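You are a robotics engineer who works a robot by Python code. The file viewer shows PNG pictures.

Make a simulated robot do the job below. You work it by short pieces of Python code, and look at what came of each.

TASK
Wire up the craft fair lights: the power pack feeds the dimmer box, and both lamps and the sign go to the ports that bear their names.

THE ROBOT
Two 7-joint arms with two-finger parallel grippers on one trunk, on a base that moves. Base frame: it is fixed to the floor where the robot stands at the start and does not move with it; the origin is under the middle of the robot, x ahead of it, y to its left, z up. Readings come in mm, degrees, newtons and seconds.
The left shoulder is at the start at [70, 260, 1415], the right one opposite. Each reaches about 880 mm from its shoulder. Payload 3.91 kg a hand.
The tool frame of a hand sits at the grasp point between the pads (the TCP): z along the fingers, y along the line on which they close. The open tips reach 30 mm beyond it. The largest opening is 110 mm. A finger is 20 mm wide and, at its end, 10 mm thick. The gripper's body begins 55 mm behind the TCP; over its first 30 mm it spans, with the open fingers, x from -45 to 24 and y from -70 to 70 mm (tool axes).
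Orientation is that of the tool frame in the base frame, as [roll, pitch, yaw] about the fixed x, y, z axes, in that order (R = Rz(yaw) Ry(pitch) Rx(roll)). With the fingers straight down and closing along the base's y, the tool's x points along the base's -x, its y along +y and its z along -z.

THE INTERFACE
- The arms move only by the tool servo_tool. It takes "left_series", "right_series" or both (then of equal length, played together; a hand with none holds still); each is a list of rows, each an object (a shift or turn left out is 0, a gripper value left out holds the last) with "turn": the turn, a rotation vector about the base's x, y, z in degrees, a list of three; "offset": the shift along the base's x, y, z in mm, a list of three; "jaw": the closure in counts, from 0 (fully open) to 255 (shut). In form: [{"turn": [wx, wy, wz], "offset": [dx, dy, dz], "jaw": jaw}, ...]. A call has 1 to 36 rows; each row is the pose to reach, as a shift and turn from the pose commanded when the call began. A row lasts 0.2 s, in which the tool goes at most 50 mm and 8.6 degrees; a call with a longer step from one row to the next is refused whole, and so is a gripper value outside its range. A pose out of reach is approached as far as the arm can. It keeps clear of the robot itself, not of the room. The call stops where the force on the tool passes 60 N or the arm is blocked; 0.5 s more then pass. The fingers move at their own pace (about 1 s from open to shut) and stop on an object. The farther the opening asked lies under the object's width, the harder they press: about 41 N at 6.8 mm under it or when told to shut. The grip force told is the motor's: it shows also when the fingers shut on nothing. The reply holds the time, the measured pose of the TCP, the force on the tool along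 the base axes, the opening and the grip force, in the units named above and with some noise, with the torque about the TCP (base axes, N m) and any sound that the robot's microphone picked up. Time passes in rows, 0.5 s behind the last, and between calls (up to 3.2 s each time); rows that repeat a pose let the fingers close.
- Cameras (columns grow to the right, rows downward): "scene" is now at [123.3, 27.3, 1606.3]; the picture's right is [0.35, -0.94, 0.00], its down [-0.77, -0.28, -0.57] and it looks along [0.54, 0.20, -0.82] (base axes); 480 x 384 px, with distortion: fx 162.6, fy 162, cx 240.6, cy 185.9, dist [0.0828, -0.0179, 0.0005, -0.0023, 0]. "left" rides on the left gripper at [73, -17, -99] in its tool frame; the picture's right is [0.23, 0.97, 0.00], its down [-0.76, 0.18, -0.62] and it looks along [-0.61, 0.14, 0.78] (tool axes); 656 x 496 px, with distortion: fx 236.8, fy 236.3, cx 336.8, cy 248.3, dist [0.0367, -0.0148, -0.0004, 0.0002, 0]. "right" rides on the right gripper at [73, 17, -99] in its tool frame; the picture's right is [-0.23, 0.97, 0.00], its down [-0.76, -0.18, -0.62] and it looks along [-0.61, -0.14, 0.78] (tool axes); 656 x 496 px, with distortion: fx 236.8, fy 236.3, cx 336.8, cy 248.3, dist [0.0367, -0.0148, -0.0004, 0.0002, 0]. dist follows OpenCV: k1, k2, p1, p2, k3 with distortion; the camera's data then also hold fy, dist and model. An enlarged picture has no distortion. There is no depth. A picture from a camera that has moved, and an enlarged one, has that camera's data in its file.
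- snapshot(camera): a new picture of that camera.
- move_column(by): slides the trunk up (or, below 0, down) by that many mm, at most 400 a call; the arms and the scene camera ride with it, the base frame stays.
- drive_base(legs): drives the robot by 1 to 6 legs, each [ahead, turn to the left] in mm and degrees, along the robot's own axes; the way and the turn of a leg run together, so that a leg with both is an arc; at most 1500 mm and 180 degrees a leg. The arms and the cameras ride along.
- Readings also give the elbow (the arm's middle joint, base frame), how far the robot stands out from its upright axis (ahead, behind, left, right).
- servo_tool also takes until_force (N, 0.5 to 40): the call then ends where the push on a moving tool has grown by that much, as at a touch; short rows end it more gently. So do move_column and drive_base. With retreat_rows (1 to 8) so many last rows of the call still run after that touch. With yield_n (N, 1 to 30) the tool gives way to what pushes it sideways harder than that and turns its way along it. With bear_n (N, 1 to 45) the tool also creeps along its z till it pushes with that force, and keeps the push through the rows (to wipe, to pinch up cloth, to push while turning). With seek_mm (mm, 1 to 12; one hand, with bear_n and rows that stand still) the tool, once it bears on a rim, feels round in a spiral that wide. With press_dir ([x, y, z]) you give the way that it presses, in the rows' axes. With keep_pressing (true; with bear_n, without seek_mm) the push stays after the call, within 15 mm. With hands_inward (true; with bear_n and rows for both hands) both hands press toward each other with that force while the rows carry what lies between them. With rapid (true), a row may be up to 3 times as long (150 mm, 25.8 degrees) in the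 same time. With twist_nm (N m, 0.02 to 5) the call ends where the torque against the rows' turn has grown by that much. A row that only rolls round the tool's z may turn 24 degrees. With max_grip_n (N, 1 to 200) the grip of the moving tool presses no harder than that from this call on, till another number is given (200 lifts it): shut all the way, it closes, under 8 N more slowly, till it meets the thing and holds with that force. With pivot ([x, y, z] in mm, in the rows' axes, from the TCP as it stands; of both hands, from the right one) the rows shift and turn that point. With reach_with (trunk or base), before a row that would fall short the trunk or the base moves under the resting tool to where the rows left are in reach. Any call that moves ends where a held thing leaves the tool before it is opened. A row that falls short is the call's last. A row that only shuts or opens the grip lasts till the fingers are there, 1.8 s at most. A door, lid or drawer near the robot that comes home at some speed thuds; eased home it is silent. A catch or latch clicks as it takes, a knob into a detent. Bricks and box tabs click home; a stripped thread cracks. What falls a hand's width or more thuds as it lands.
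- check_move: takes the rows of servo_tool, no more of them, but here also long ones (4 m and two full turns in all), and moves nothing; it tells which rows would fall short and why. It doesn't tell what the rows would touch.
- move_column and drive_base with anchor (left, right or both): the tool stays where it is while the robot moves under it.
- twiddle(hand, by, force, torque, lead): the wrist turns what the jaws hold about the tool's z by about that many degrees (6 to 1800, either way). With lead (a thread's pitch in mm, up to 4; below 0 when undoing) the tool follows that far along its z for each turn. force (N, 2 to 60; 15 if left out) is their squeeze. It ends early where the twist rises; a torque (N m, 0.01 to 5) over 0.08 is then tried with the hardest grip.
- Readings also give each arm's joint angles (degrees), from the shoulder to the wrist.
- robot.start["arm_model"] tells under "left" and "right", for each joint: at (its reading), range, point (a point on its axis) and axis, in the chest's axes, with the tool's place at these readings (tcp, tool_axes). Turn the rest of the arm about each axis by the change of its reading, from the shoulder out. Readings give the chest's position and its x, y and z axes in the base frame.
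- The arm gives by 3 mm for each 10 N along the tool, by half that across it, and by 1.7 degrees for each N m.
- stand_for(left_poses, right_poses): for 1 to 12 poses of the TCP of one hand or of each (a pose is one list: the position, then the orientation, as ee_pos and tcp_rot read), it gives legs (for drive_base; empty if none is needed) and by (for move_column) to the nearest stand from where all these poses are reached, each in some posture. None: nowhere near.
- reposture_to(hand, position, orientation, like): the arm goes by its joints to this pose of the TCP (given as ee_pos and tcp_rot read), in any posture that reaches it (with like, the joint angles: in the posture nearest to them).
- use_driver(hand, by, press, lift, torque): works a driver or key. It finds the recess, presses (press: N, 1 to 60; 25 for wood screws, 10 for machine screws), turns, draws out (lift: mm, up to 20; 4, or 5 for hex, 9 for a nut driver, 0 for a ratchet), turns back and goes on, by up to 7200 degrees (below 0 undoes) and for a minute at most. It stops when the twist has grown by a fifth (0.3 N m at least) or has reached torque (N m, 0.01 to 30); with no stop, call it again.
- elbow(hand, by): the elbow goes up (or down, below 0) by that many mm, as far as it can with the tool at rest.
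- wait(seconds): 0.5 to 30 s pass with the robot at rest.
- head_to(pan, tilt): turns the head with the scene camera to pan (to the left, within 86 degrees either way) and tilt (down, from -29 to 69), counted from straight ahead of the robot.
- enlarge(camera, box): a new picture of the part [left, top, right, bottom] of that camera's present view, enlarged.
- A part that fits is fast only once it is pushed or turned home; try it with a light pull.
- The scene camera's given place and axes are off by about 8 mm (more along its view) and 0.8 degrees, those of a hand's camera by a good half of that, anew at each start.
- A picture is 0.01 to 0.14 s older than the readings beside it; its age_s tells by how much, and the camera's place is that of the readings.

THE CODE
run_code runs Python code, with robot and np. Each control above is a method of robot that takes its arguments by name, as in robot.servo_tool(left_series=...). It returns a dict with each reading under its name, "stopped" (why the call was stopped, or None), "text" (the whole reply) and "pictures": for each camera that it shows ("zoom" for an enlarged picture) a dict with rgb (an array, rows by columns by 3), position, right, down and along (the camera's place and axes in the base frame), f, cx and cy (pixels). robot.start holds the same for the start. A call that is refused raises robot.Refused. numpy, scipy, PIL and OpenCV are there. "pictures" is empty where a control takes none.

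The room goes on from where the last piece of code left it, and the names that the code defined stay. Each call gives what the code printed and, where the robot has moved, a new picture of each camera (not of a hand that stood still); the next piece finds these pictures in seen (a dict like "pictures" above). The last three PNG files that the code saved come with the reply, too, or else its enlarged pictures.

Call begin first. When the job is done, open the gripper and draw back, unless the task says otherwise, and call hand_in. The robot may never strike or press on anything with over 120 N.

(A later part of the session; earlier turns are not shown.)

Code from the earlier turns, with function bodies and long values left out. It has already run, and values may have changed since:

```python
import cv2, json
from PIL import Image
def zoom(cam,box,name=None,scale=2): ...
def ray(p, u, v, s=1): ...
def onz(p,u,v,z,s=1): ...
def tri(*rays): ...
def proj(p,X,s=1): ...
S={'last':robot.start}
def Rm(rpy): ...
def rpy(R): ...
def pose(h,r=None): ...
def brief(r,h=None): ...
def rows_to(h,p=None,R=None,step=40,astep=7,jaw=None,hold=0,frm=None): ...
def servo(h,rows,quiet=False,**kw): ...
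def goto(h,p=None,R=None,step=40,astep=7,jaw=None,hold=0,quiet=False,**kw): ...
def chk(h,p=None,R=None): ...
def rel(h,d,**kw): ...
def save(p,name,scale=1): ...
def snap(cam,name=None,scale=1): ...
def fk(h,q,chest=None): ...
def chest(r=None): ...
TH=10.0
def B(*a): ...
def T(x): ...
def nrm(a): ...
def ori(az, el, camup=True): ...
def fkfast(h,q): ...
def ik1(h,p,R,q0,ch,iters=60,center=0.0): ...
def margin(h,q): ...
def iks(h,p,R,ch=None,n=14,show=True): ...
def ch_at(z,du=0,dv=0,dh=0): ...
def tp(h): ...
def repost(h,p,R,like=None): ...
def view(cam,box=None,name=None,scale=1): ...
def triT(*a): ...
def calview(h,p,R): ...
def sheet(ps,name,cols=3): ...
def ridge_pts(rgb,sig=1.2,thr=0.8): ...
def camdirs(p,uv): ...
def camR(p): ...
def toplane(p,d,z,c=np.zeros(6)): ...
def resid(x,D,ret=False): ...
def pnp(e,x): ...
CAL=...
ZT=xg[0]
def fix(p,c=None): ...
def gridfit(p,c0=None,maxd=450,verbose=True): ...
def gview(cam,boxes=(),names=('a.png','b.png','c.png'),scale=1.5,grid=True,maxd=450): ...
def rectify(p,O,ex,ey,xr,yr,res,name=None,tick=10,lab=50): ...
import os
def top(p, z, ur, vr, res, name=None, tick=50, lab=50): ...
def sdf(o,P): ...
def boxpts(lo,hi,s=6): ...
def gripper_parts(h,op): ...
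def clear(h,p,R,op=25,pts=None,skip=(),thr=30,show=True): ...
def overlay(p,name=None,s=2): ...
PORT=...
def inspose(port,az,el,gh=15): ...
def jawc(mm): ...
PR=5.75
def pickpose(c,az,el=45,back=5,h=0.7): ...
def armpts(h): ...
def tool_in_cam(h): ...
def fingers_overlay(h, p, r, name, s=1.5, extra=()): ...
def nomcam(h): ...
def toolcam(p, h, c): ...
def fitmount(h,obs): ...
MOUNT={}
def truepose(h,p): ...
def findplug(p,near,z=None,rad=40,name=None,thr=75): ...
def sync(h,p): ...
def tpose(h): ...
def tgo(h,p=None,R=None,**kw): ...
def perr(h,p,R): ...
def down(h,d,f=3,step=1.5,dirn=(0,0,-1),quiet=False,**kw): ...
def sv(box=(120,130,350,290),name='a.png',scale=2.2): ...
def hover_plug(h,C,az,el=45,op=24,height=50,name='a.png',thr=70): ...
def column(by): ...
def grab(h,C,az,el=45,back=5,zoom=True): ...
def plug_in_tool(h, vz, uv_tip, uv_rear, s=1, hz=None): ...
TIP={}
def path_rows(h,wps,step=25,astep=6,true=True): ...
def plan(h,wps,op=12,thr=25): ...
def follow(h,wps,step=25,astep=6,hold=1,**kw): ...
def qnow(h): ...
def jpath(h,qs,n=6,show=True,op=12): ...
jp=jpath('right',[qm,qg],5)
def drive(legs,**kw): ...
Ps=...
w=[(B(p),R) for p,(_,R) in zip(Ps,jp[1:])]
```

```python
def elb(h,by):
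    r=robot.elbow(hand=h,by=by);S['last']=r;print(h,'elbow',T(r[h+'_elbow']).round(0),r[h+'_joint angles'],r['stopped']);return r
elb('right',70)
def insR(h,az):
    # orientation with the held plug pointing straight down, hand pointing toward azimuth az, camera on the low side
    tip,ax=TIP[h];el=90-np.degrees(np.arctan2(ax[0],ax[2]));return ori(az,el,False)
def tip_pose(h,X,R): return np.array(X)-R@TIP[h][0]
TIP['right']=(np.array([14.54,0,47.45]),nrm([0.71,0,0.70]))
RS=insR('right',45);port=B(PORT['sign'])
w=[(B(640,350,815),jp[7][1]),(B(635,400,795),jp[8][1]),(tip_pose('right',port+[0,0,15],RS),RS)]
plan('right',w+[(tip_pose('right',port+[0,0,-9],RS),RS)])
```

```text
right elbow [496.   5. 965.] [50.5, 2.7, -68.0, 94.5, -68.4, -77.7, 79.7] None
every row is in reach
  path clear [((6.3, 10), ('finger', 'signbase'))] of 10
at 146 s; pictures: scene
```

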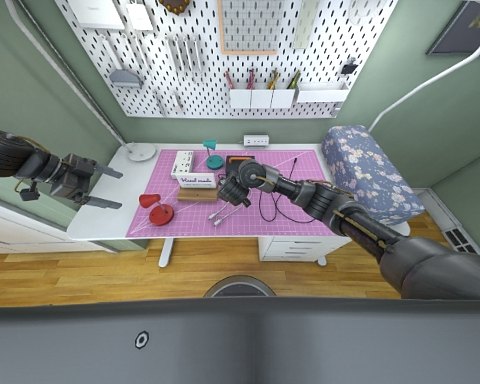

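```python
follow('right',w,step=12,astep=4,hold=1)
v,vz=gview('right',[[280,120,400,240]],['a.png'],1.5);sync('right',v)
P,R=tpose('right');print('tip',T(P+R@TIP['right'][0]),'axis',T(R@TIP['right'][1]))
print('port px',proj(vz,port,1.5),'tip px',proj(vz,P+R@TIP['right'][0],1.5))
sv(name='b.png');
```

```text
right [639. 352. 815.] err 1.9 0.2 F [0.4, -0.8, -0.8] op 10.0 j [53, 2, -80, 93, -46, -70, 78] elb [500.   7. 978.] cz 1198.6
right [636. 399. 796.] err 2.1 0.4 F [0.2, 0.1, 0.2] op 9.9 j [54, 0, -87, 86, -30, -59, 78] elb [503.  27. 980.] cz 1198.5
right [664. 441. 780.] err 1.5 0.2 F [0.5, 0.7, -0.2] op 9.9 j [53, -5, -85, 72, -24, -45, 77] elb [493.  56. 978.] cz 1199.1
gridfit right [ 2.   -0.21  2.32 -0.07 -0.06  0.07] n 461 576 med 0.13
tip [679.61 459.62 737.1 ] axis [ 0.  0. -1.]
port px [410.11 221.59] tip px [451.54 369.02]
at 152 s; pictures: scene, right, a.png, b.png
```

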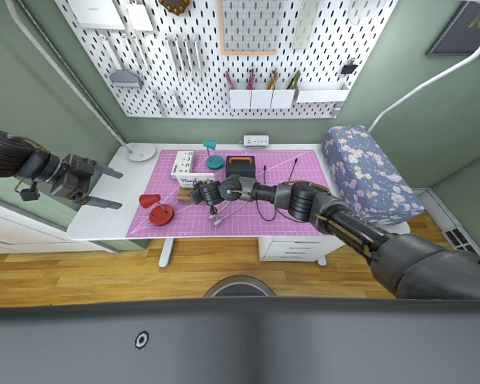

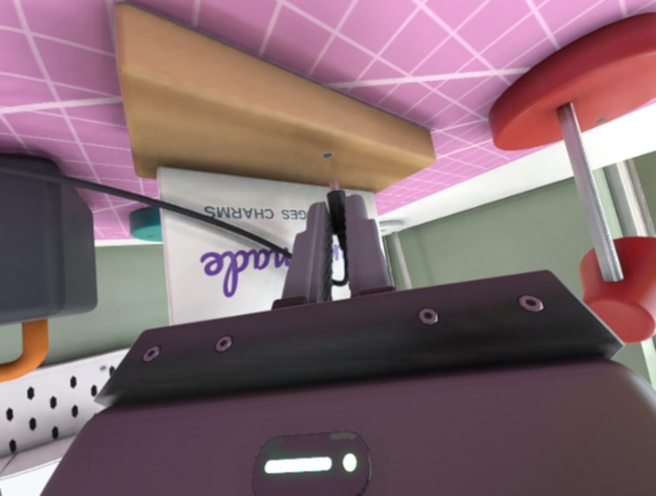

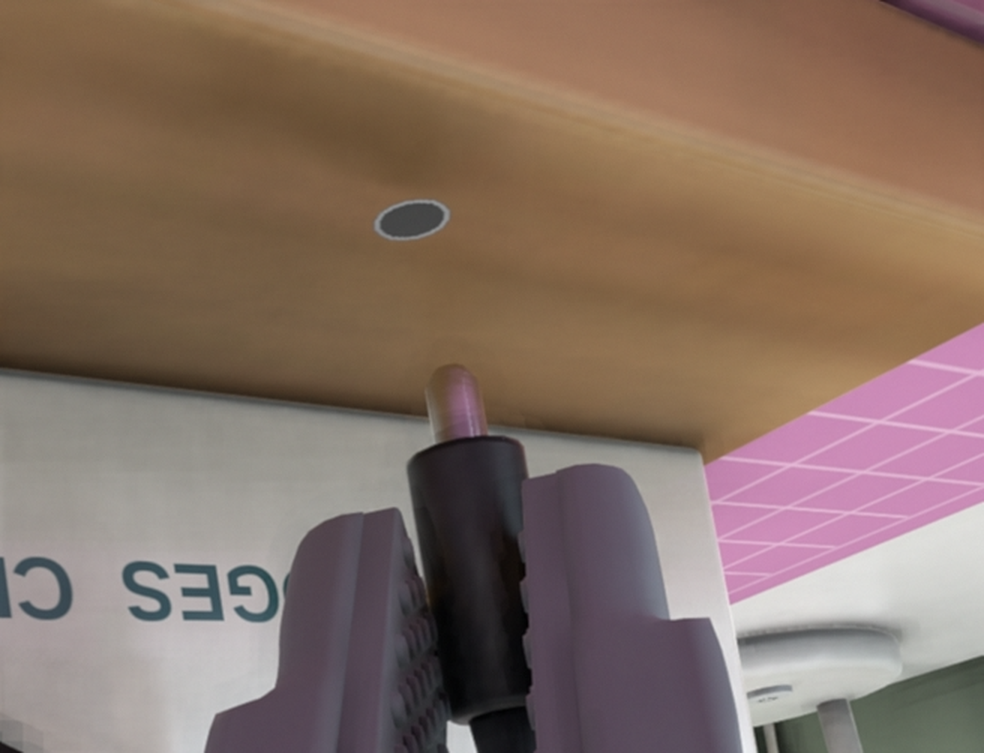

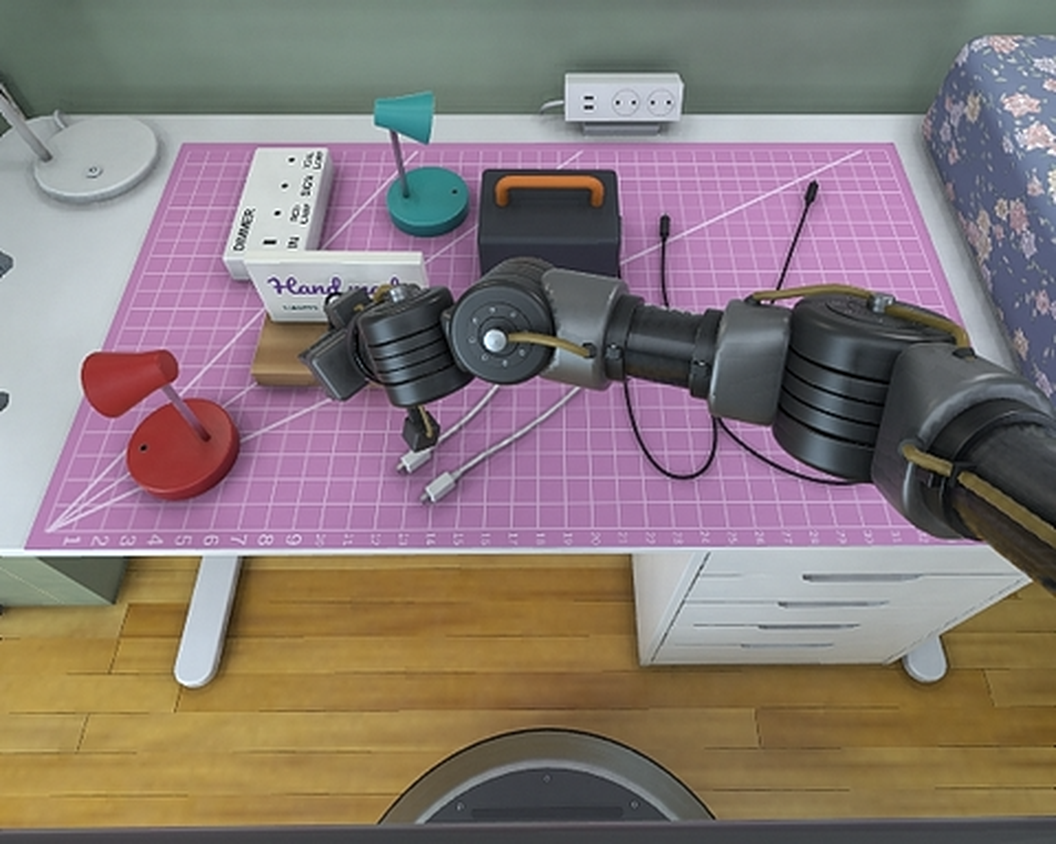

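```python
def boxat(p,X,w=110,asp=0.756):
    u,v=proj(p,X);H,W=p['rgb'].shape[:2];h=w*asp
    l=np.clip(u-w/2,0,W-w);t=np.clip(v-h/2,0,H-h);return [l,t,l+w,t+h]
def lookat(cam,X,w=110,name='a.png',scale=1.5,marks=(),grid=True):
    p=view(cam);c=gridfit(p) if grid and cam!='scene' else CAL[cam];q=fix(p,c)
    if cam!='scene' and grid: sync(cam,q)
    z=fix(view(cam,boxat(q,X,w,0.8 if cam=='scene' else 0.756)),c)
    im=cv2.resize(z['rgb'],None,fx=scale,fy=scale,interpolation=cv2.INTER_CUBIC).copy()
    for m in marks:
        uv=proj(z,m,scale);print('mark',uv.round(1));cv2.drawMarker(im,tuple(uv.round().astype(int).tolist()),(0,255,0),cv2.MARKER_CROSS,9,1)
    Image.fromarray(im).save(name);return z
P,R=tpose('right');tipw=P+R@TIP['right'][0]
lz=lookat('left',port+[0,0,25],110,marks=[port,tipw,tipw-36.5*R@TIP['right'][1]])
```

```text
gridfit left [ 0.84 -1.94 -0.8  -0.1  -0.03 -0.04] n 604 491 med 0.12
Traceback (most recent call last):
  File "code51", line 13, in <module>
    lz=lookat('left',port+[0,0,25],110,marks=[port,tipw,tipw-36.5*R@TIP['right'][1]])
  File "code51", line 6, in lookat
    if cam!='scene' and grid: sync(cam,q)
                              ~~~~^^^^^^^
  File "code35", line 3, in sync
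    P,R=truepose(h,p);P0,R0=pose(h);OFF[h]=(P-P0,R@R0.T);return P,R
        ~~~~~~~~^^^^^
  File "code33", line 23, in truepose
    t,Rc=NOM[h];c=MOUNT[h];Rm_=Rc@Rot.from_rotvec(c[3:],degrees=True).as_matrix();tm=t+Rc@c[:3]
                  ~~~~~^^^
KeyError: 'left'
at 152 s; pictures: none, as the robot has not moved
```

```python
MOUNT['left']=CAL['left'].copy()
lz=lookat('left',port+[0,0,25],110,marks=[port,tipw,tipw-36.5*R@TIP['right'][1]])
lf1=view('left',[180,160,300,260],'b.png',1);lf2=view('left',[370,200,490,300],'c.png',1)
```

```text
gridfit left [ 0.93 -1.91 -0.84 -0.1  -0.04 -0.05] n 607 482 med 0.12
mark [503.  277.5]
mark [503.8 331.8]
mark [489.  480.7]
at 152 s; pictures: a.png, b.png, c.png
```

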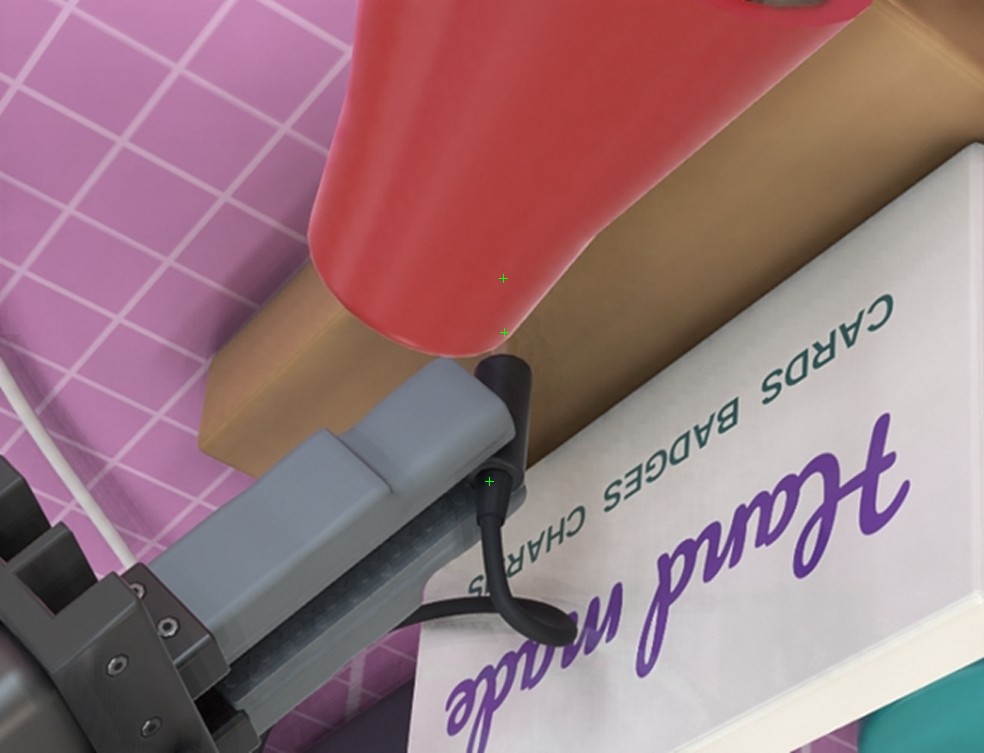

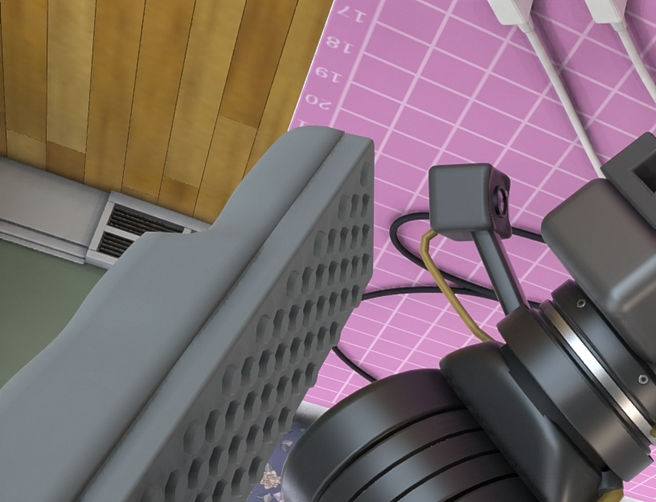

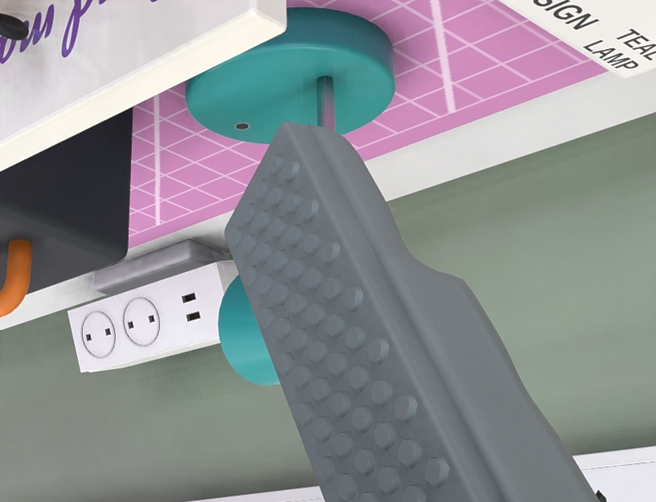

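```python
MOUNT['left']=fitmount('left',[(lf1,1,(373,140),1,-1,110),(lf1,1,(373,278),-1,-1,110),(lf2,1,(282,123),1,1,110),(lf2,1,(224,232),-1,1,110)])
def tipw(h):
    P,R=tpose(h);return P+R@TIP[h][0],R@TIP[h][1]
def align(h,X,height=3,dirn=(0,0,1),name='a.png',box=[290,140,390,240],n=2):
    for i in range(n):
        t,a=tipw(h);d=np.array(X)+height*np.array(dirn)-t
        r=rel(h,d,step=4,hold=2,quiet=True)
        v,vz=gview(h,[box],['t_.png'],1.5);sync(h,v);t,a=tipw(h);e=t-X-height*np.array(dirn)
        print(' tip-port',T(t-X).round(2),'axis',T(a).round(3),r[h+'_force'])
        if np.linalg.norm(e)<0.6:break
    os.remove('t_.png')
    im=cv2.resize(vz['rgb'],None,fx=1.5,fy=1.5,interpolation=cv2.INTER_CUBIC).copy()
    for m in (X,t):
        uv=proj(vz,m,1.5);print('mark',uv.round(1));cv2.drawMarker(im,tuple(uv.round().astype(int).tolist()),(0,255,0),cv2.MARKER_CROSS,9,1)
    Image.fromarray(im).save(name);return vz
print('port seen',T(onz(vz,412,219,721.8,1.5)))
vz2=align('right',port,n=3)
```

```text
[ 0.74 -3.28 -9.88  1.06  0.25] [ 0.09  0.05 -0.07 -0.21  0.1  -0.   -0.15  0.17 -0.02  0.02  0.05]
port seen [679.01 457.41 721.8 ]
gridfit right [ 0.77 -0.32  3.08 -0.02 -0.09  0.07] n 564 659 med 0.13
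 tip-port [-1.04  0.62  3.36] axis [ 0.  0. -1.] [0.6, 0.4, 0.3]
gridfit right [ 1.85 -0.95  1.51 -0.06 -0.02  0.02] n 586 692 med 0.14
 tip-port [ 0.25 -0.32  1.91] axis [ 0. -0. -1.] [-0.4, -0.3, 0.0]
gridfit right [ 0.58 -1.03  2.58 -0.07 -0.08  0.02] n 552 668 med 0.13
 tip-port [-0.59  0.34  3.51] axis [ 0.  0. -1.] [0.4, 0.1, -0.4]
mark [427.1 254.5]
mark [441.1 291.7]
at 155 s; pictures: scene, right, a.png
```

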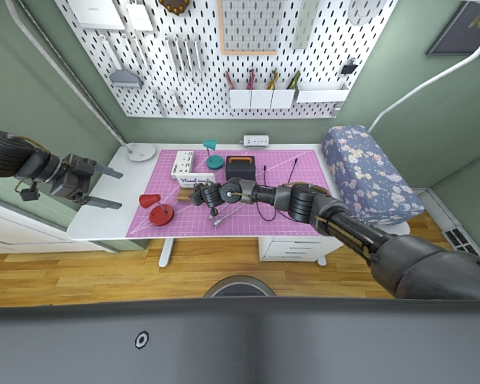

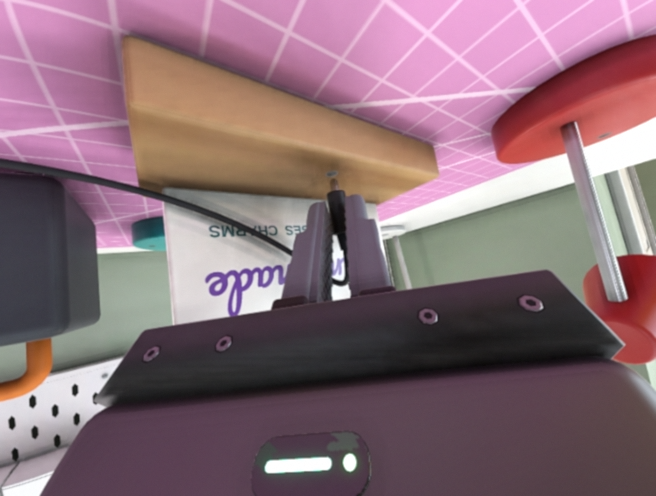

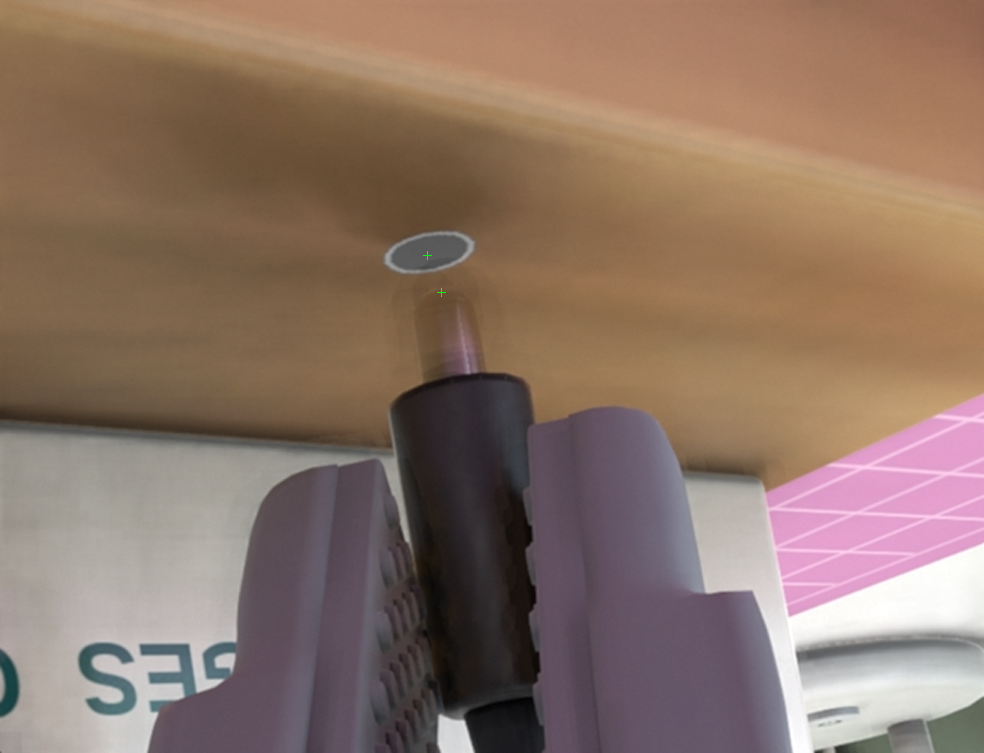

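```python
def push(h,X,d,f,step=0.6,dirn=(0,0,-1),name='a.png',box=[290,140,390,240]):
    r=down(h,d,f,step,dirn,quiet=True)
    print('stopped' if r['stopped'] else 'ran out','F',T(r[h+'_force']).round(1),'op',r[h+'_opening'],[l for l in r['text'].split('\n') if 'sound' in l or 'click' in l or 'hear' in l])
    v,vz=gview(h,[box],[name],1.5);sync(h,v);t,a=tipw(h);print(' tip-port',T(t-X).round(2),'axis',T(a).round(3));return r
r=push('right',port,13,6)
print(r['text'])
```

```text
stopped F [0.6 0.9 0.5] op 9.9 []
gridfit right [ 1.82 -0.4   3.79 -0.01 -0.11 -0.02] n 600 704 med 0.13
 tip-port [ 0.54  0.   -4.24] axis [ 0.  0. -1.]
time: 158.9
left_ee_pos: [427.9, 726.7, 978.0]
left_tcp_rot: [180.0, 29.9, 120.1]
left_force: [1.0, -0.4, -0.4]
left_ft_torque: [0.02, 0.01, 0.05]
left_opening: 110.0
left_finger_force: 0.0
left_joint angles: [100.4, 79.6, -99.5, 121.1, -62.6, 15.5, 65.6]
left_elbow: [131.1, 916.5, 1212.6]
right_ee_pos: [576.9, 549.6, 759.9]
right_tcp_rot: [-180.0, 45.6, -125.2]
right_force: [0.4, 1.0, 0.5]
right_ft_torque: [0.04, 0.0, 0.0]
right_opening: 9.9
right_finger_force: 40.8
right_joint angles: [51.9, -5.2, -86.9, 69.8, -20.6, -42.7, 74.9]
right_elbow: [470.3, 139.0, 968.5]
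right joints allow a turn about the tool's z of: [80.0, -310.0]
trunk travel left (down, up): [-710.0, 230.0]
robot x, y, heading: [76.1, 268.8, 10.3]
stands out: [570.0, 284.0, 698.0, 323.0]
chest position: [78.1, 270.2, 1199.0]
chest axes: [[0.9846, 0.1746, 0.0], [-0.1746, 0.9846, -0.0002], [-0.0001, 0.0002, 1.0]]
head pan, tilt: [0.0, 54.9]
stopped in row 20 (right hand): the force on the tool changed by as much as was asked; the commanded pose now lies on the row's line, as far along as the tool got
at 159 s; pictures: scene, right, a.png
```

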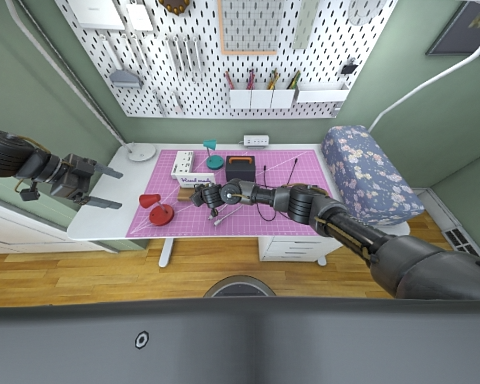

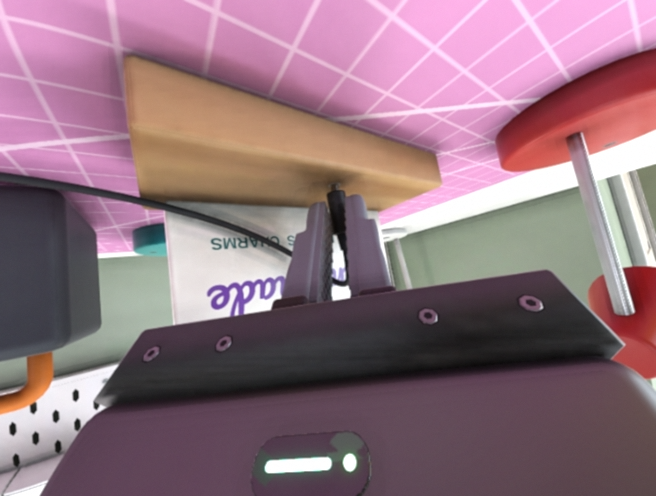

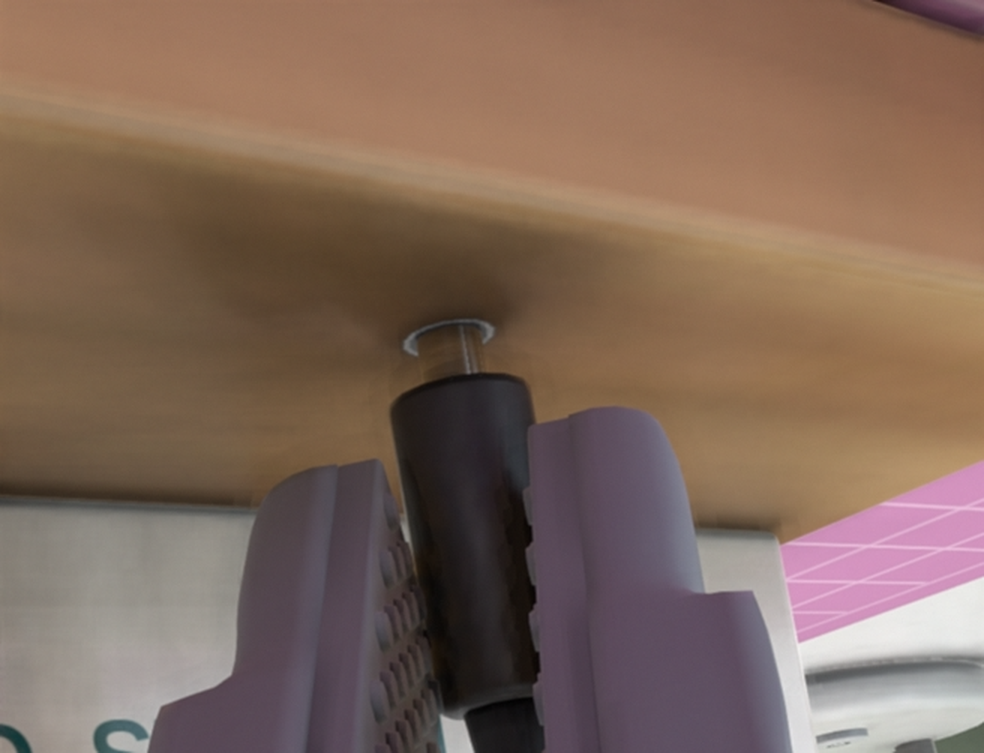

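```python
r=push('right',port,13,20)
print(r['text'].split('\n')[-3:])
```

```text
ran out F [ 0.3 -0.2 15. ] op 9.9 ['heard: snap']
gridfit right [ 2.1  -0.26  2.44 -0.04 -0.1  -0.08] n 626 740 med 0.13
 tip-port [ 0.49  0.08 -9.88] axis [ 0.01  0.01 -1.  ]
['chest axes: [[0.9847, 0.1745, 0.0015], [-0.1745, 0.9847, 0.0004], [-0.0014, -0.0007, 1.0]]', 'head pan, tilt: [0.0, 54.9]', 'heard: snap']
at 164 s; pictures: scene, right, a.png
```

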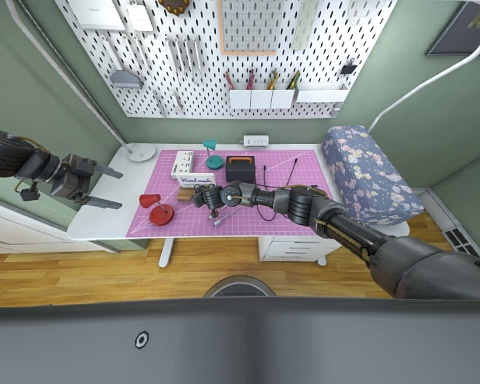

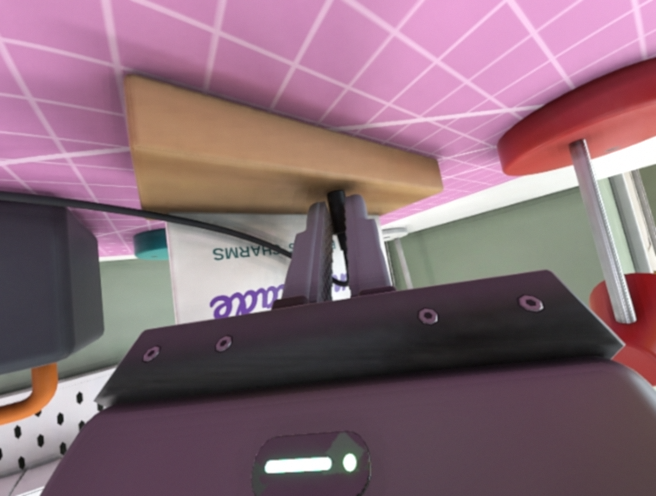

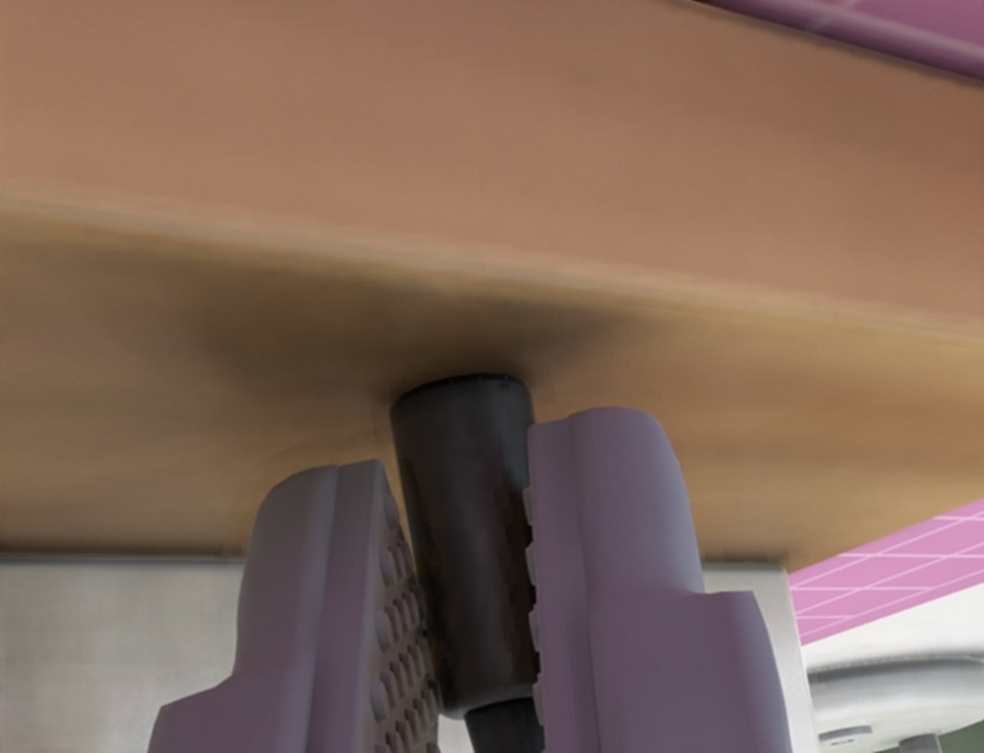

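```python
def release(h,X,axis=(0,0,1),back=70,op=24,pull=True):
    axis=np.array(axis,float)
    for i in range(10):
        F=np.array(S['last'][h+'_force'])@axis
        if F<1.5:break
        r=servo(h,[{'offset':(axis*min(2.5,max(0.6,F*0.2))).tolist()}]*3,quiet=True)
    print('eased F',T(S['last'][h+'_force']).round(1),'tip',T(tipw(h)[0]-X).round(1))
    if pull:
        r=servo(h,[{'offset':(axis*0.4*i).tolist()} for i in range(1,8)],quiet=True,until_force=2)
        print('pull','held' if r['stopped'] else 'no stop',T(r[h+'_force']).round(1),'tip',T(tipw(h)[0]-X).round(1),[l for l in r['text'].split('\n') if 'heard' in l])
        r=servo(h,[{'offset':(-axis*0.6*i).tolist()} for i in range(1,16)],quiet=True,until_force=6)
        print('reseat',bool(r['stopped']),T(r[h+'_force']).round(1),'tip',T(tipw(h)[0]-X).round(1),[l for l in r['text'].split('\n') if 'heard' in l])
    r=servo(h,[{'jaw':jawc(op)},{},{}],quiet=True)
    P,R=tpose(h);d=-R[:,2]
    r=servo(h,[{'offset':(d*s).tolist()} for s in np.r_[np.arange(4,24,4),np.arange(28,back+1,8)]],quiet=True,until_force=5)
    print('backed',r['stopped'],T(r[h+'_force']).round(1),[l for l in r['text'].split('\n') if 'heard' in l])
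release('right',port)
lookat('right',port+[0,0,15],130,'a.png');
```

```text
eased F [0.2 0.9 0.7] tip [ 0.  -0.2 -9.9]
pull held [-1.   0.1  0.3] tip [ 0.  -0.6 -9.8] []
reseat True [-0.5 -0.8  0.5] tip [ 0.1 -0.6 -9.9] []
backed None [0.  0.2 0. ] []
gridfit right [ 0.96  0.27  3.1  -0.12 -0.05 -0.09] n 658 756 med 0.15
at 175 s; pictures: scene, right, a.png
```

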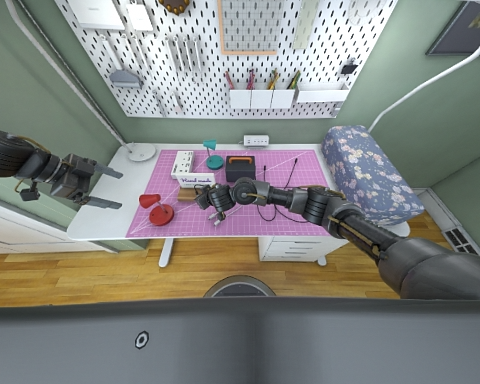

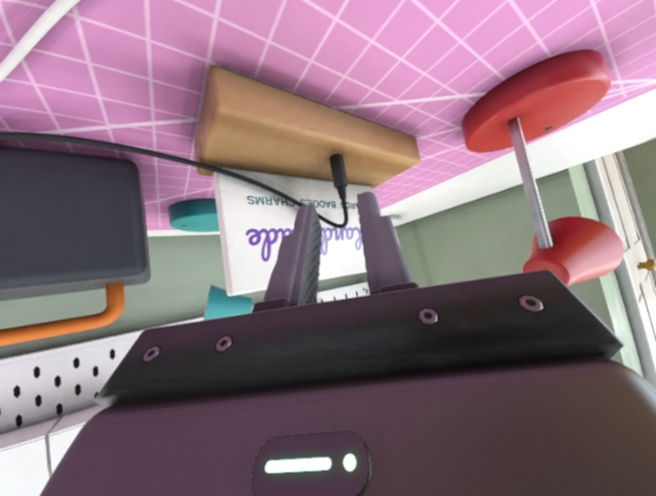

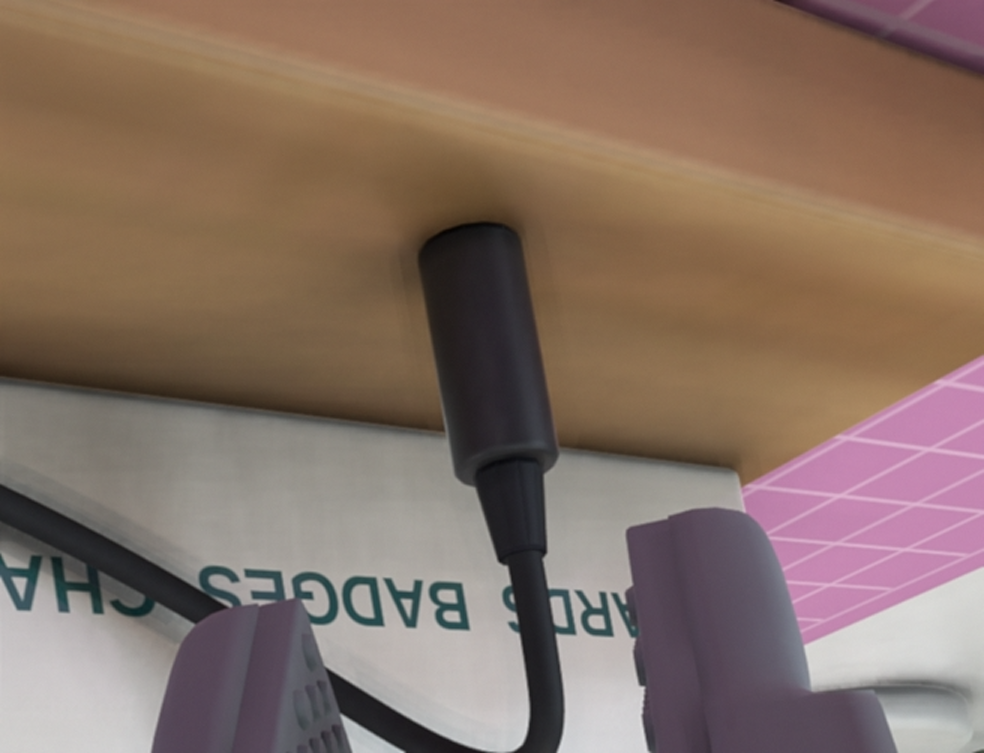

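```python
w=[(B(600,330,900),ori(30,45,False)),(B(640,150,920),ori(10,45,False)),(B(660,-120,980),ori(-10,40,False))]
plan('right',w,24)
follow('right',w,step=30,hold=0)
def topview(name='a.png',ur=(470,1080),vr=(-240,780),res=0.8,box=None):
    p=view('scene');q=fix(p)
    cs_=[proj(q,B(u,v,ZT)) for u in ur for v in vr];cs_=np.array(cs_)
    bx=box or [max(0,cs_[:,0].min()-2),max(0,cs_[:,1].min()-2),min(480,cs_[:,0].max()+2),min(384,cs_[:,1].max()+2)]
    z=view('scene',bx);c=gridfit(z,c0=CAL['scene'],maxd=1500);z=fix(z,c)
    top(z,ZT+3,ur,vr,res,name);return z
tv=topview()
```

```text
every row is in reach
  path clear [] of 30
right [599. 330. 898.] err 2.4 0.2 F [1.4, -0.2, -0.3] op 23.9 j [22, -6, -41, 113, -37, -90, 51] elb [356.  52. 862.] cz 1199.4
right [639. 153. 923.] err 3.8 0.3 F [1.1, -0.1, -0.7] op 23.9 j [15, -3, -17, 126, -29, -98, 36] elb [322.  21. 844.] cz 1199.4
right [ 660. -122.  980.] err 2.2 0.2 F [0.3, 0.1, 0.5] op 23.9 j [20, -3, 21, 130, 0, -99, -13] elb [354.   2. 856.] cz 1199.4
gridfit scene [ 0.4   2.   -0.78  0.09 -0.01  0.04] n 632 610 med 0.31
at 182 s; pictures: scene, right, a.png
```

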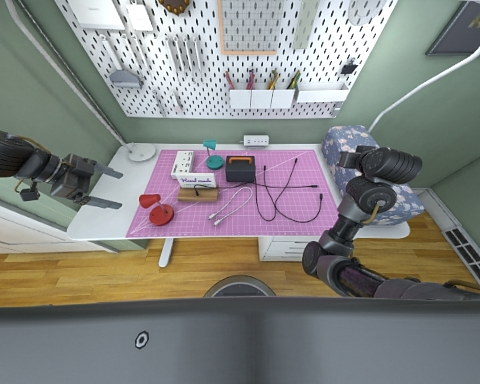

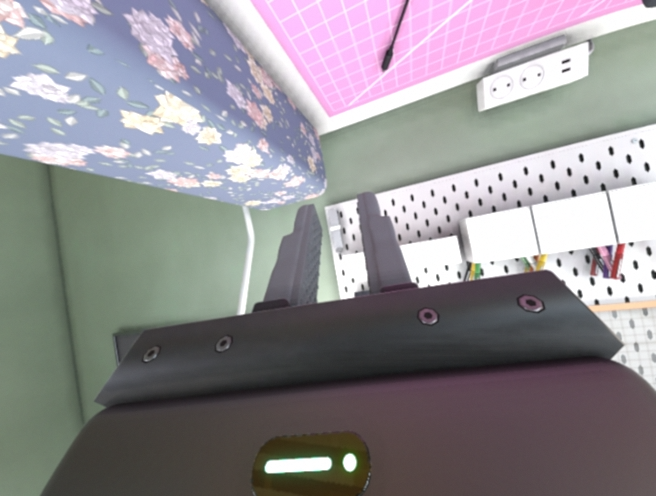

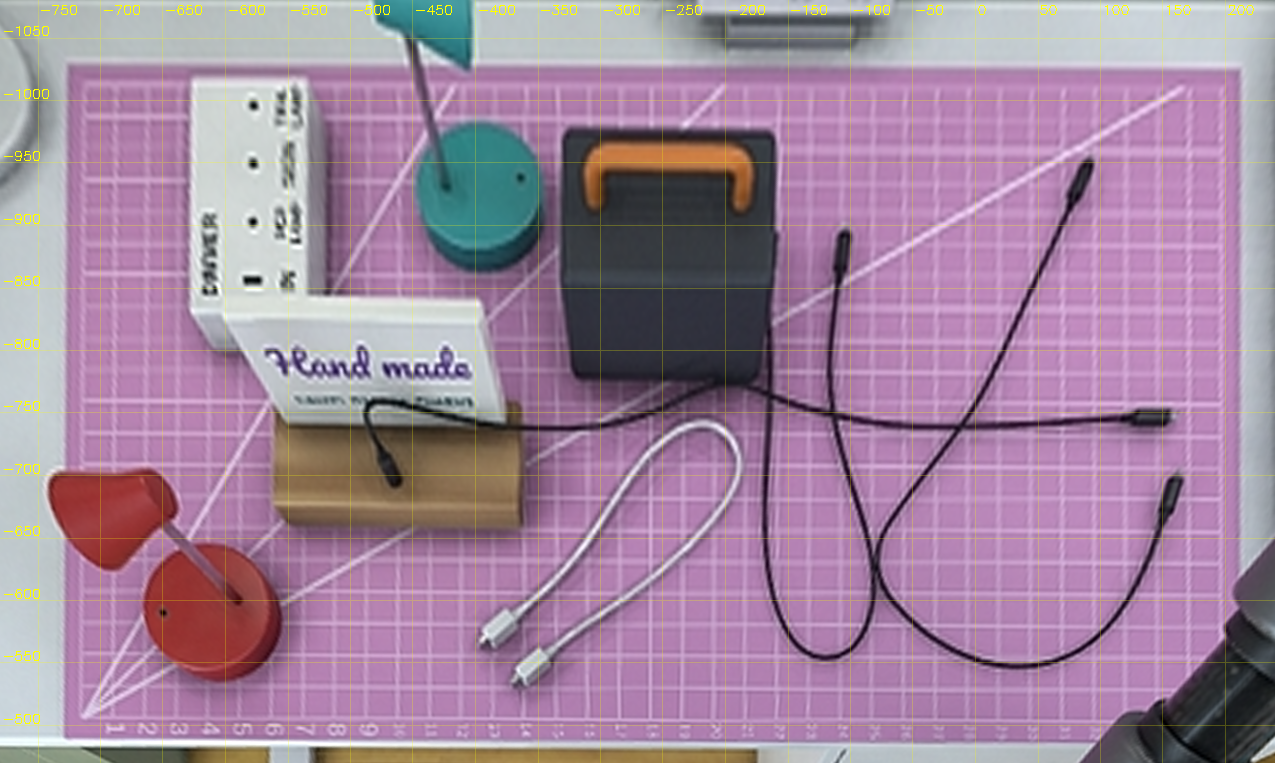

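```python
w=[(B(680,0,930),ori(20,60,False)),(B(650,70,820),ori(20,80,False))]
plan('right',w,24)
print(iks('right',B(700,70,830),ori(0,60,True),n=8) and '')
```

```text
right hand would fall short: row 1, 2, 3, 4, 5, 6, 7 (row 1: the arm would meet the robot's body; short by 21.0 mm and 6.0 degrees; another posture of the arm reaches the last pose; with reach_with the robot looks for a place from which the rows are in reach)
  path clear [] of 13
  margin 19 [  80.   28. -102.  102.  -65.  -41.  -21.] elbow [ 537. -159. 1133.] wrist [605.  70. 994.]
  margin 14 [ 29.  12. -44. 102.  67. -98. 158.] elbow [394. -63. 881.] wrist [605.  70. 995.]
at 182 s; pictures: scene
```

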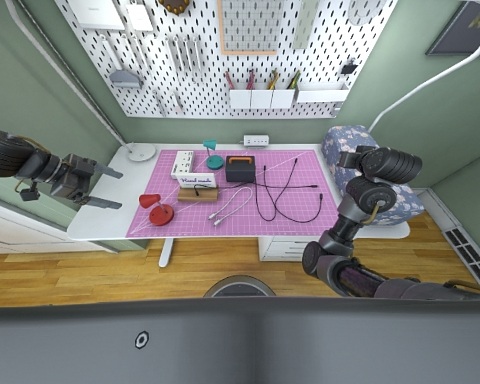

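```python
lookat('scene',B(745,130,ZT),40,'a.png',2);lookat('scene',B(690,50,ZT),50,'b.png',2);
```

```text
at 182 s; pictures: a.png, b.png
```

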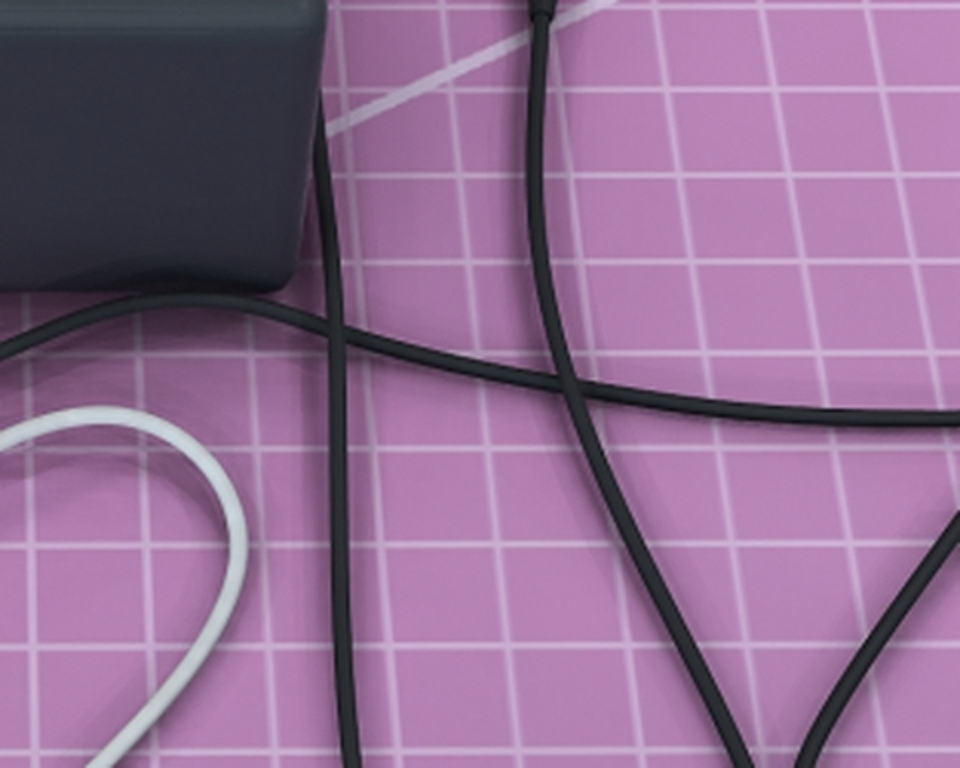

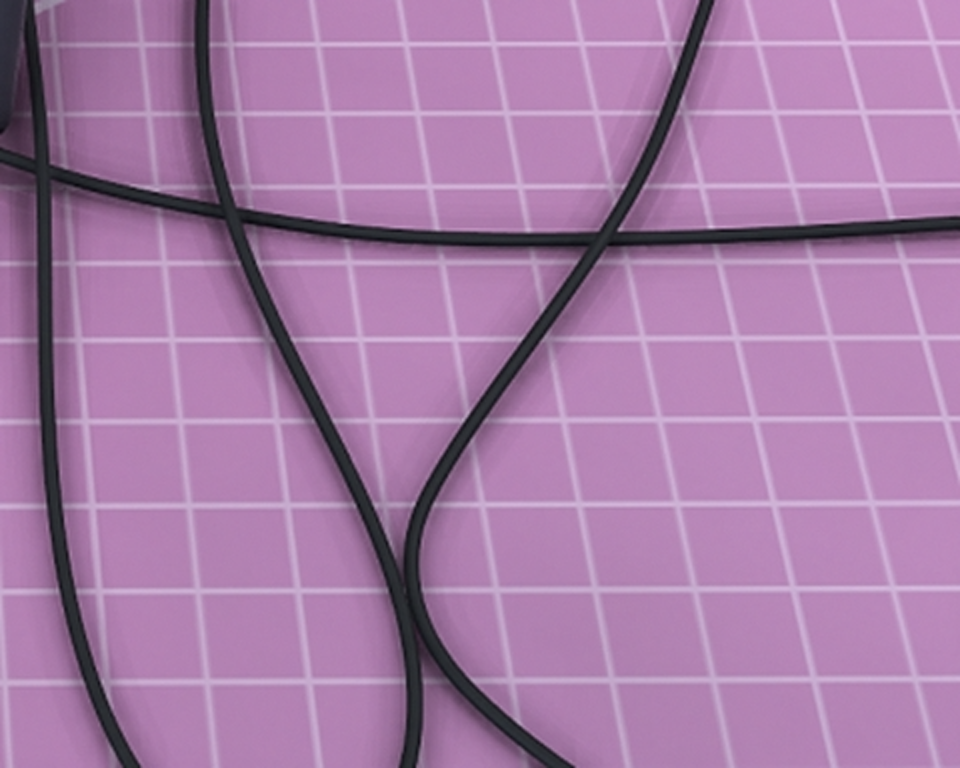

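```python
def best(h,p,R,ch=None,pref=None,n=16):
    o=iks(h,p,R,ch,n=n,show=False)
    if pref is None: pref=np.array([70,35,-90,90,-45,-30,0])
    o.sort(key=lambda x:np.linalg.norm((x[1]-pref)*[1,1,1,.3,.7,.4,.15])-1.5*min(x[0],25))
    if o: print('  best margin %.0f'%o[0][0],o[0][1].round(0),'elbow',T(o[0][2][3]).round(0));return o[0][1]
    print('  no ik')
pR,RR=B(600,-170,1050),ori(20,50,True);qR=best('right',pR,RR)
jp_=jpath('right',[qR],5)
pL,RL=B(600,520,1000),ori(0,50,True);qL=best('left',pL,RL)
TIP['left']=TIP['right']
jp_=jpath('left',[qL],5,op=110)
p,R=pickpose(B(878,106,ZT+PR),8)
ch=ch_at(1200,70,0,-20);q=best('left',p,R,ch);clear('left',p,R,24,np.array(fk('left',q,ch)[2]))
```

```text
best margin 15 [ 85.  83. -70. 129. -66.  -8. -65.] elbow [ 269. -381. 1204.]
[ 730.  -83. 1168.] az -9 el 7 plug dir [ 0.55 -0.61 -0.57] elb [ 423. -102.  911.] []
[ 732.    5. 1259.] az 9 el -10 plug dir [ 0.78 -0.6   0.17] elb [ 452. -198.  995.] []
[ 718.   38. 1227.] az 25 el -0 plug dir [ 0.83 -0.13  0.54] elb [ 434. -281. 1088.] []
[ 690.  -37. 1137.] az 26 el 24 plug dir [0.9  0.26 0.36] elb [ 369. -344. 1164.] []
[ 600. -170. 1050.] az 20 el 50 plug dir [ 0.94  0.34 -0.08] elb [ 269. -381. 1204.] []
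  best margin 0 [ 119.   35. -127.  144.  -69.  -40.   14.] elbow [ 486.  710. 1339.]
[561. 607. 966.] az -59 el 68 plug dir [ 0.16  0.45 -0.88] elb [ 344.  860. 1229.] []
[573. 581. 962.] az -35 el 71 plug dir [ 0.45  0.53 -0.72] elb [ 391.  832. 1251.] []
[584. 560. 967.] az -11 el 67 plug dir [ 0.72  0.47 -0.5 ] elb [ 431.  798. 1278.] []
[594. 540. 980.] az -1 el 59 plug dir [ 0.92  0.28 -0.27] elb [ 463.  757. 1308.] []
[ 600.  520. 1000.] az -0 el 50 plug dir [ 1.   -0.   -0.08] elb [ 486.  710. 1339.] []
  best margin 24 [ 54.   1. -81.  51. -27. -69. -57.] elbow [634. 345. 984.]
   clear [(0.7, 'finger', 'table'), (14.2, 'palm', 'pack')]
at 182 s; pictures: none, as the robot has not moved
```

```python
pR,RR=B(620,-150,1000),ori(20,50,True);qR=best('right',pR,RR)
r=repost('right',pR,RR,qR)
pL,RL=B(660,470,960),ori(0,50,True);qL=best('left',pL,RL)
jp_=jpath('left',[qL],4,op=110)
r=repost('left',pL,RL,qL)
OFF={'left':(np.zeros(3),np.eye(3)),'right':(np.zeros(3),np.eye(3))}
drive([[70,0],[0,-20]])
clear('right',*pose('right'),pts=armpts('right'),thr=120);clear('left',*pose('left'),pts=armpts('left'),thr=120)
```

```text
best margin 17 [ 75.  79. -70. 127. -59. -17. -68.] elbow [ 295. -374. 1183.]
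right pos [637.2, -40.2, 1001.2] rot [179.9, -40.0, 30.1] F [0.2, -0.5, 0.3] T [0.02, 0.03, -0.04] open 23.9 gf 0.2
    j [72.3, 78.9, -66.8, 126.9, -60.1, -16.5, -68.0] elb [356.6, -315.6, 1180.0]
  best margin 14 [ 106.   30. -118.  128.  -70.  -41.    6.] elbow [ 526.  679. 1277.]
[581. 602. 956.] az -54 el 69 plug dir [ 0.23  0.48 -0.85] elb [ 366.  849. 1224.] []
[612. 565. 946.] az -21 el 71 plug dir [ 0.58  0.52 -0.62] elb [ 432.  805. 1241.] []
[639. 522. 948.] az -2 el 62 plug dir [ 0.87  0.35 -0.34] elb [ 486.  747. 1259.] []
[660. 470. 960.] az 0 el 50 plug dir [ 1.   -0.   -0.08] elb [ 526.  679. 1277.] []
left pos [567.7, 578.0, 959.9] rot [180.0, -40.1, 10.0] F [0.5, 1.0, -0.2] T [-0.02, 0.01, 0.01] open 110.0 gf 0.2
    j [105.5, 30.1, -117.5, 128.3, -70.6, -41.1, 6.2] elb [401.0, 759.4, 1275.3]
chest [ 195.  251. 1199.] hd -19.9 L [772. 274. 960.] R [ 522. -296. 1000.] None
   clear []
   clear [(113.1, 'finger', 'handle')]
at 190 s; pictures: scene, right, left
```

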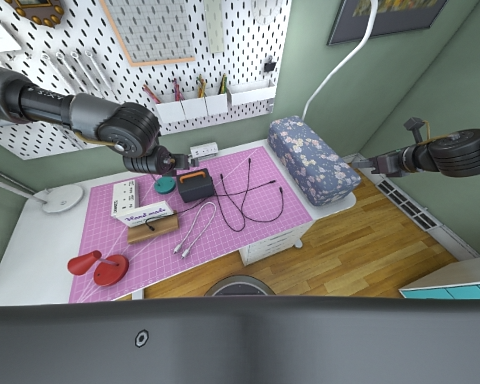

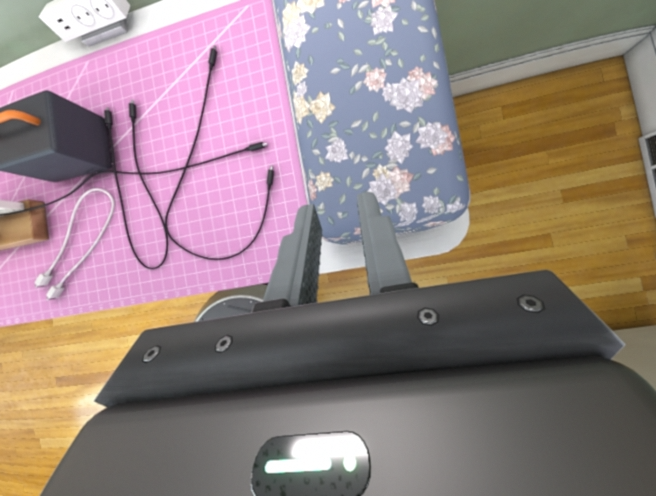

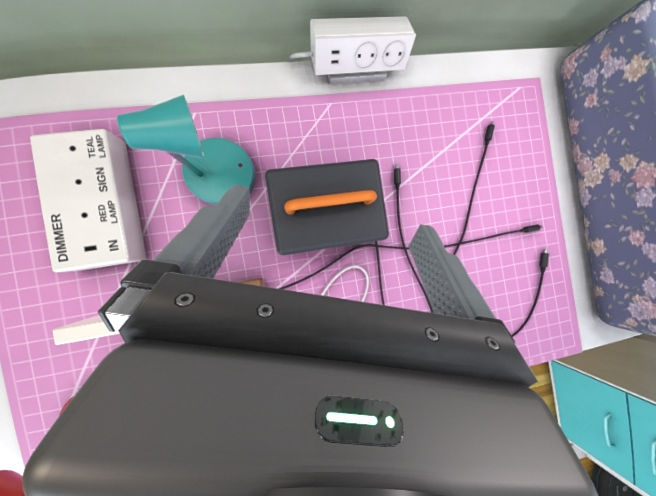

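```python
C=B(878,106,ZT+PR);p,R=pickpose(C,5)
w=[(B(830,100,900),ori(5,45,True)),(p+[0,0,50],R)]
plan('left',w+[(p+[0,0,2],R)],24)
servo('left',[{'jaw':jawc(26)}],quiet=True)
follow('left',w[:1])
res=hover_plug('left',C,5,op=26)
```

```text
every row is in reach
  path clear [((2.7, 19), ('finger', 'table')), ((11.7, 19), ('palm', 'pack'))] of 19
left [831. 100. 899.] err 1.4 0.2 F [-0.5, -0.4, -1.4] op 25.3 j [97, -8, -125, 77, -74, -27, 24] elb [ 673.  273. 1223.] cz 1195.3
left pos [829.0, 252.8, 773.8] rot [-179.7, -45.0, 14.6] F [-0.2, 0.7, 0.0] T [0.02, 0.01, 0.01] open 25.3 gf 0.1
    j [78.5, -7.3, -124.5, 55.9, -59.7, -37.1, 4.8] elb [606.1, 391.6, 1106.9]
    ["left joints allow a turn about the tool's z of: [190.0, -340.0]"]
gridfit left [ 2.53  0.76  1.32  0.09 -0.06  0.07] n 1085 1000 med 0.15
plug [874.7 106.3 698.6] az -6.8 len 29.9 wid 12.8
   clear [(16.7, 'palm', 'pack'), (30.2, 'palm', 'handle'), (40.5, 'finger', 'pack'), (53.0, 'finger', 'table'), (56.6, 'box', 'pack'), (58.6, 'finger', 'handle')]
at 195 s; pictures: scene, left, b.png, a.png
```

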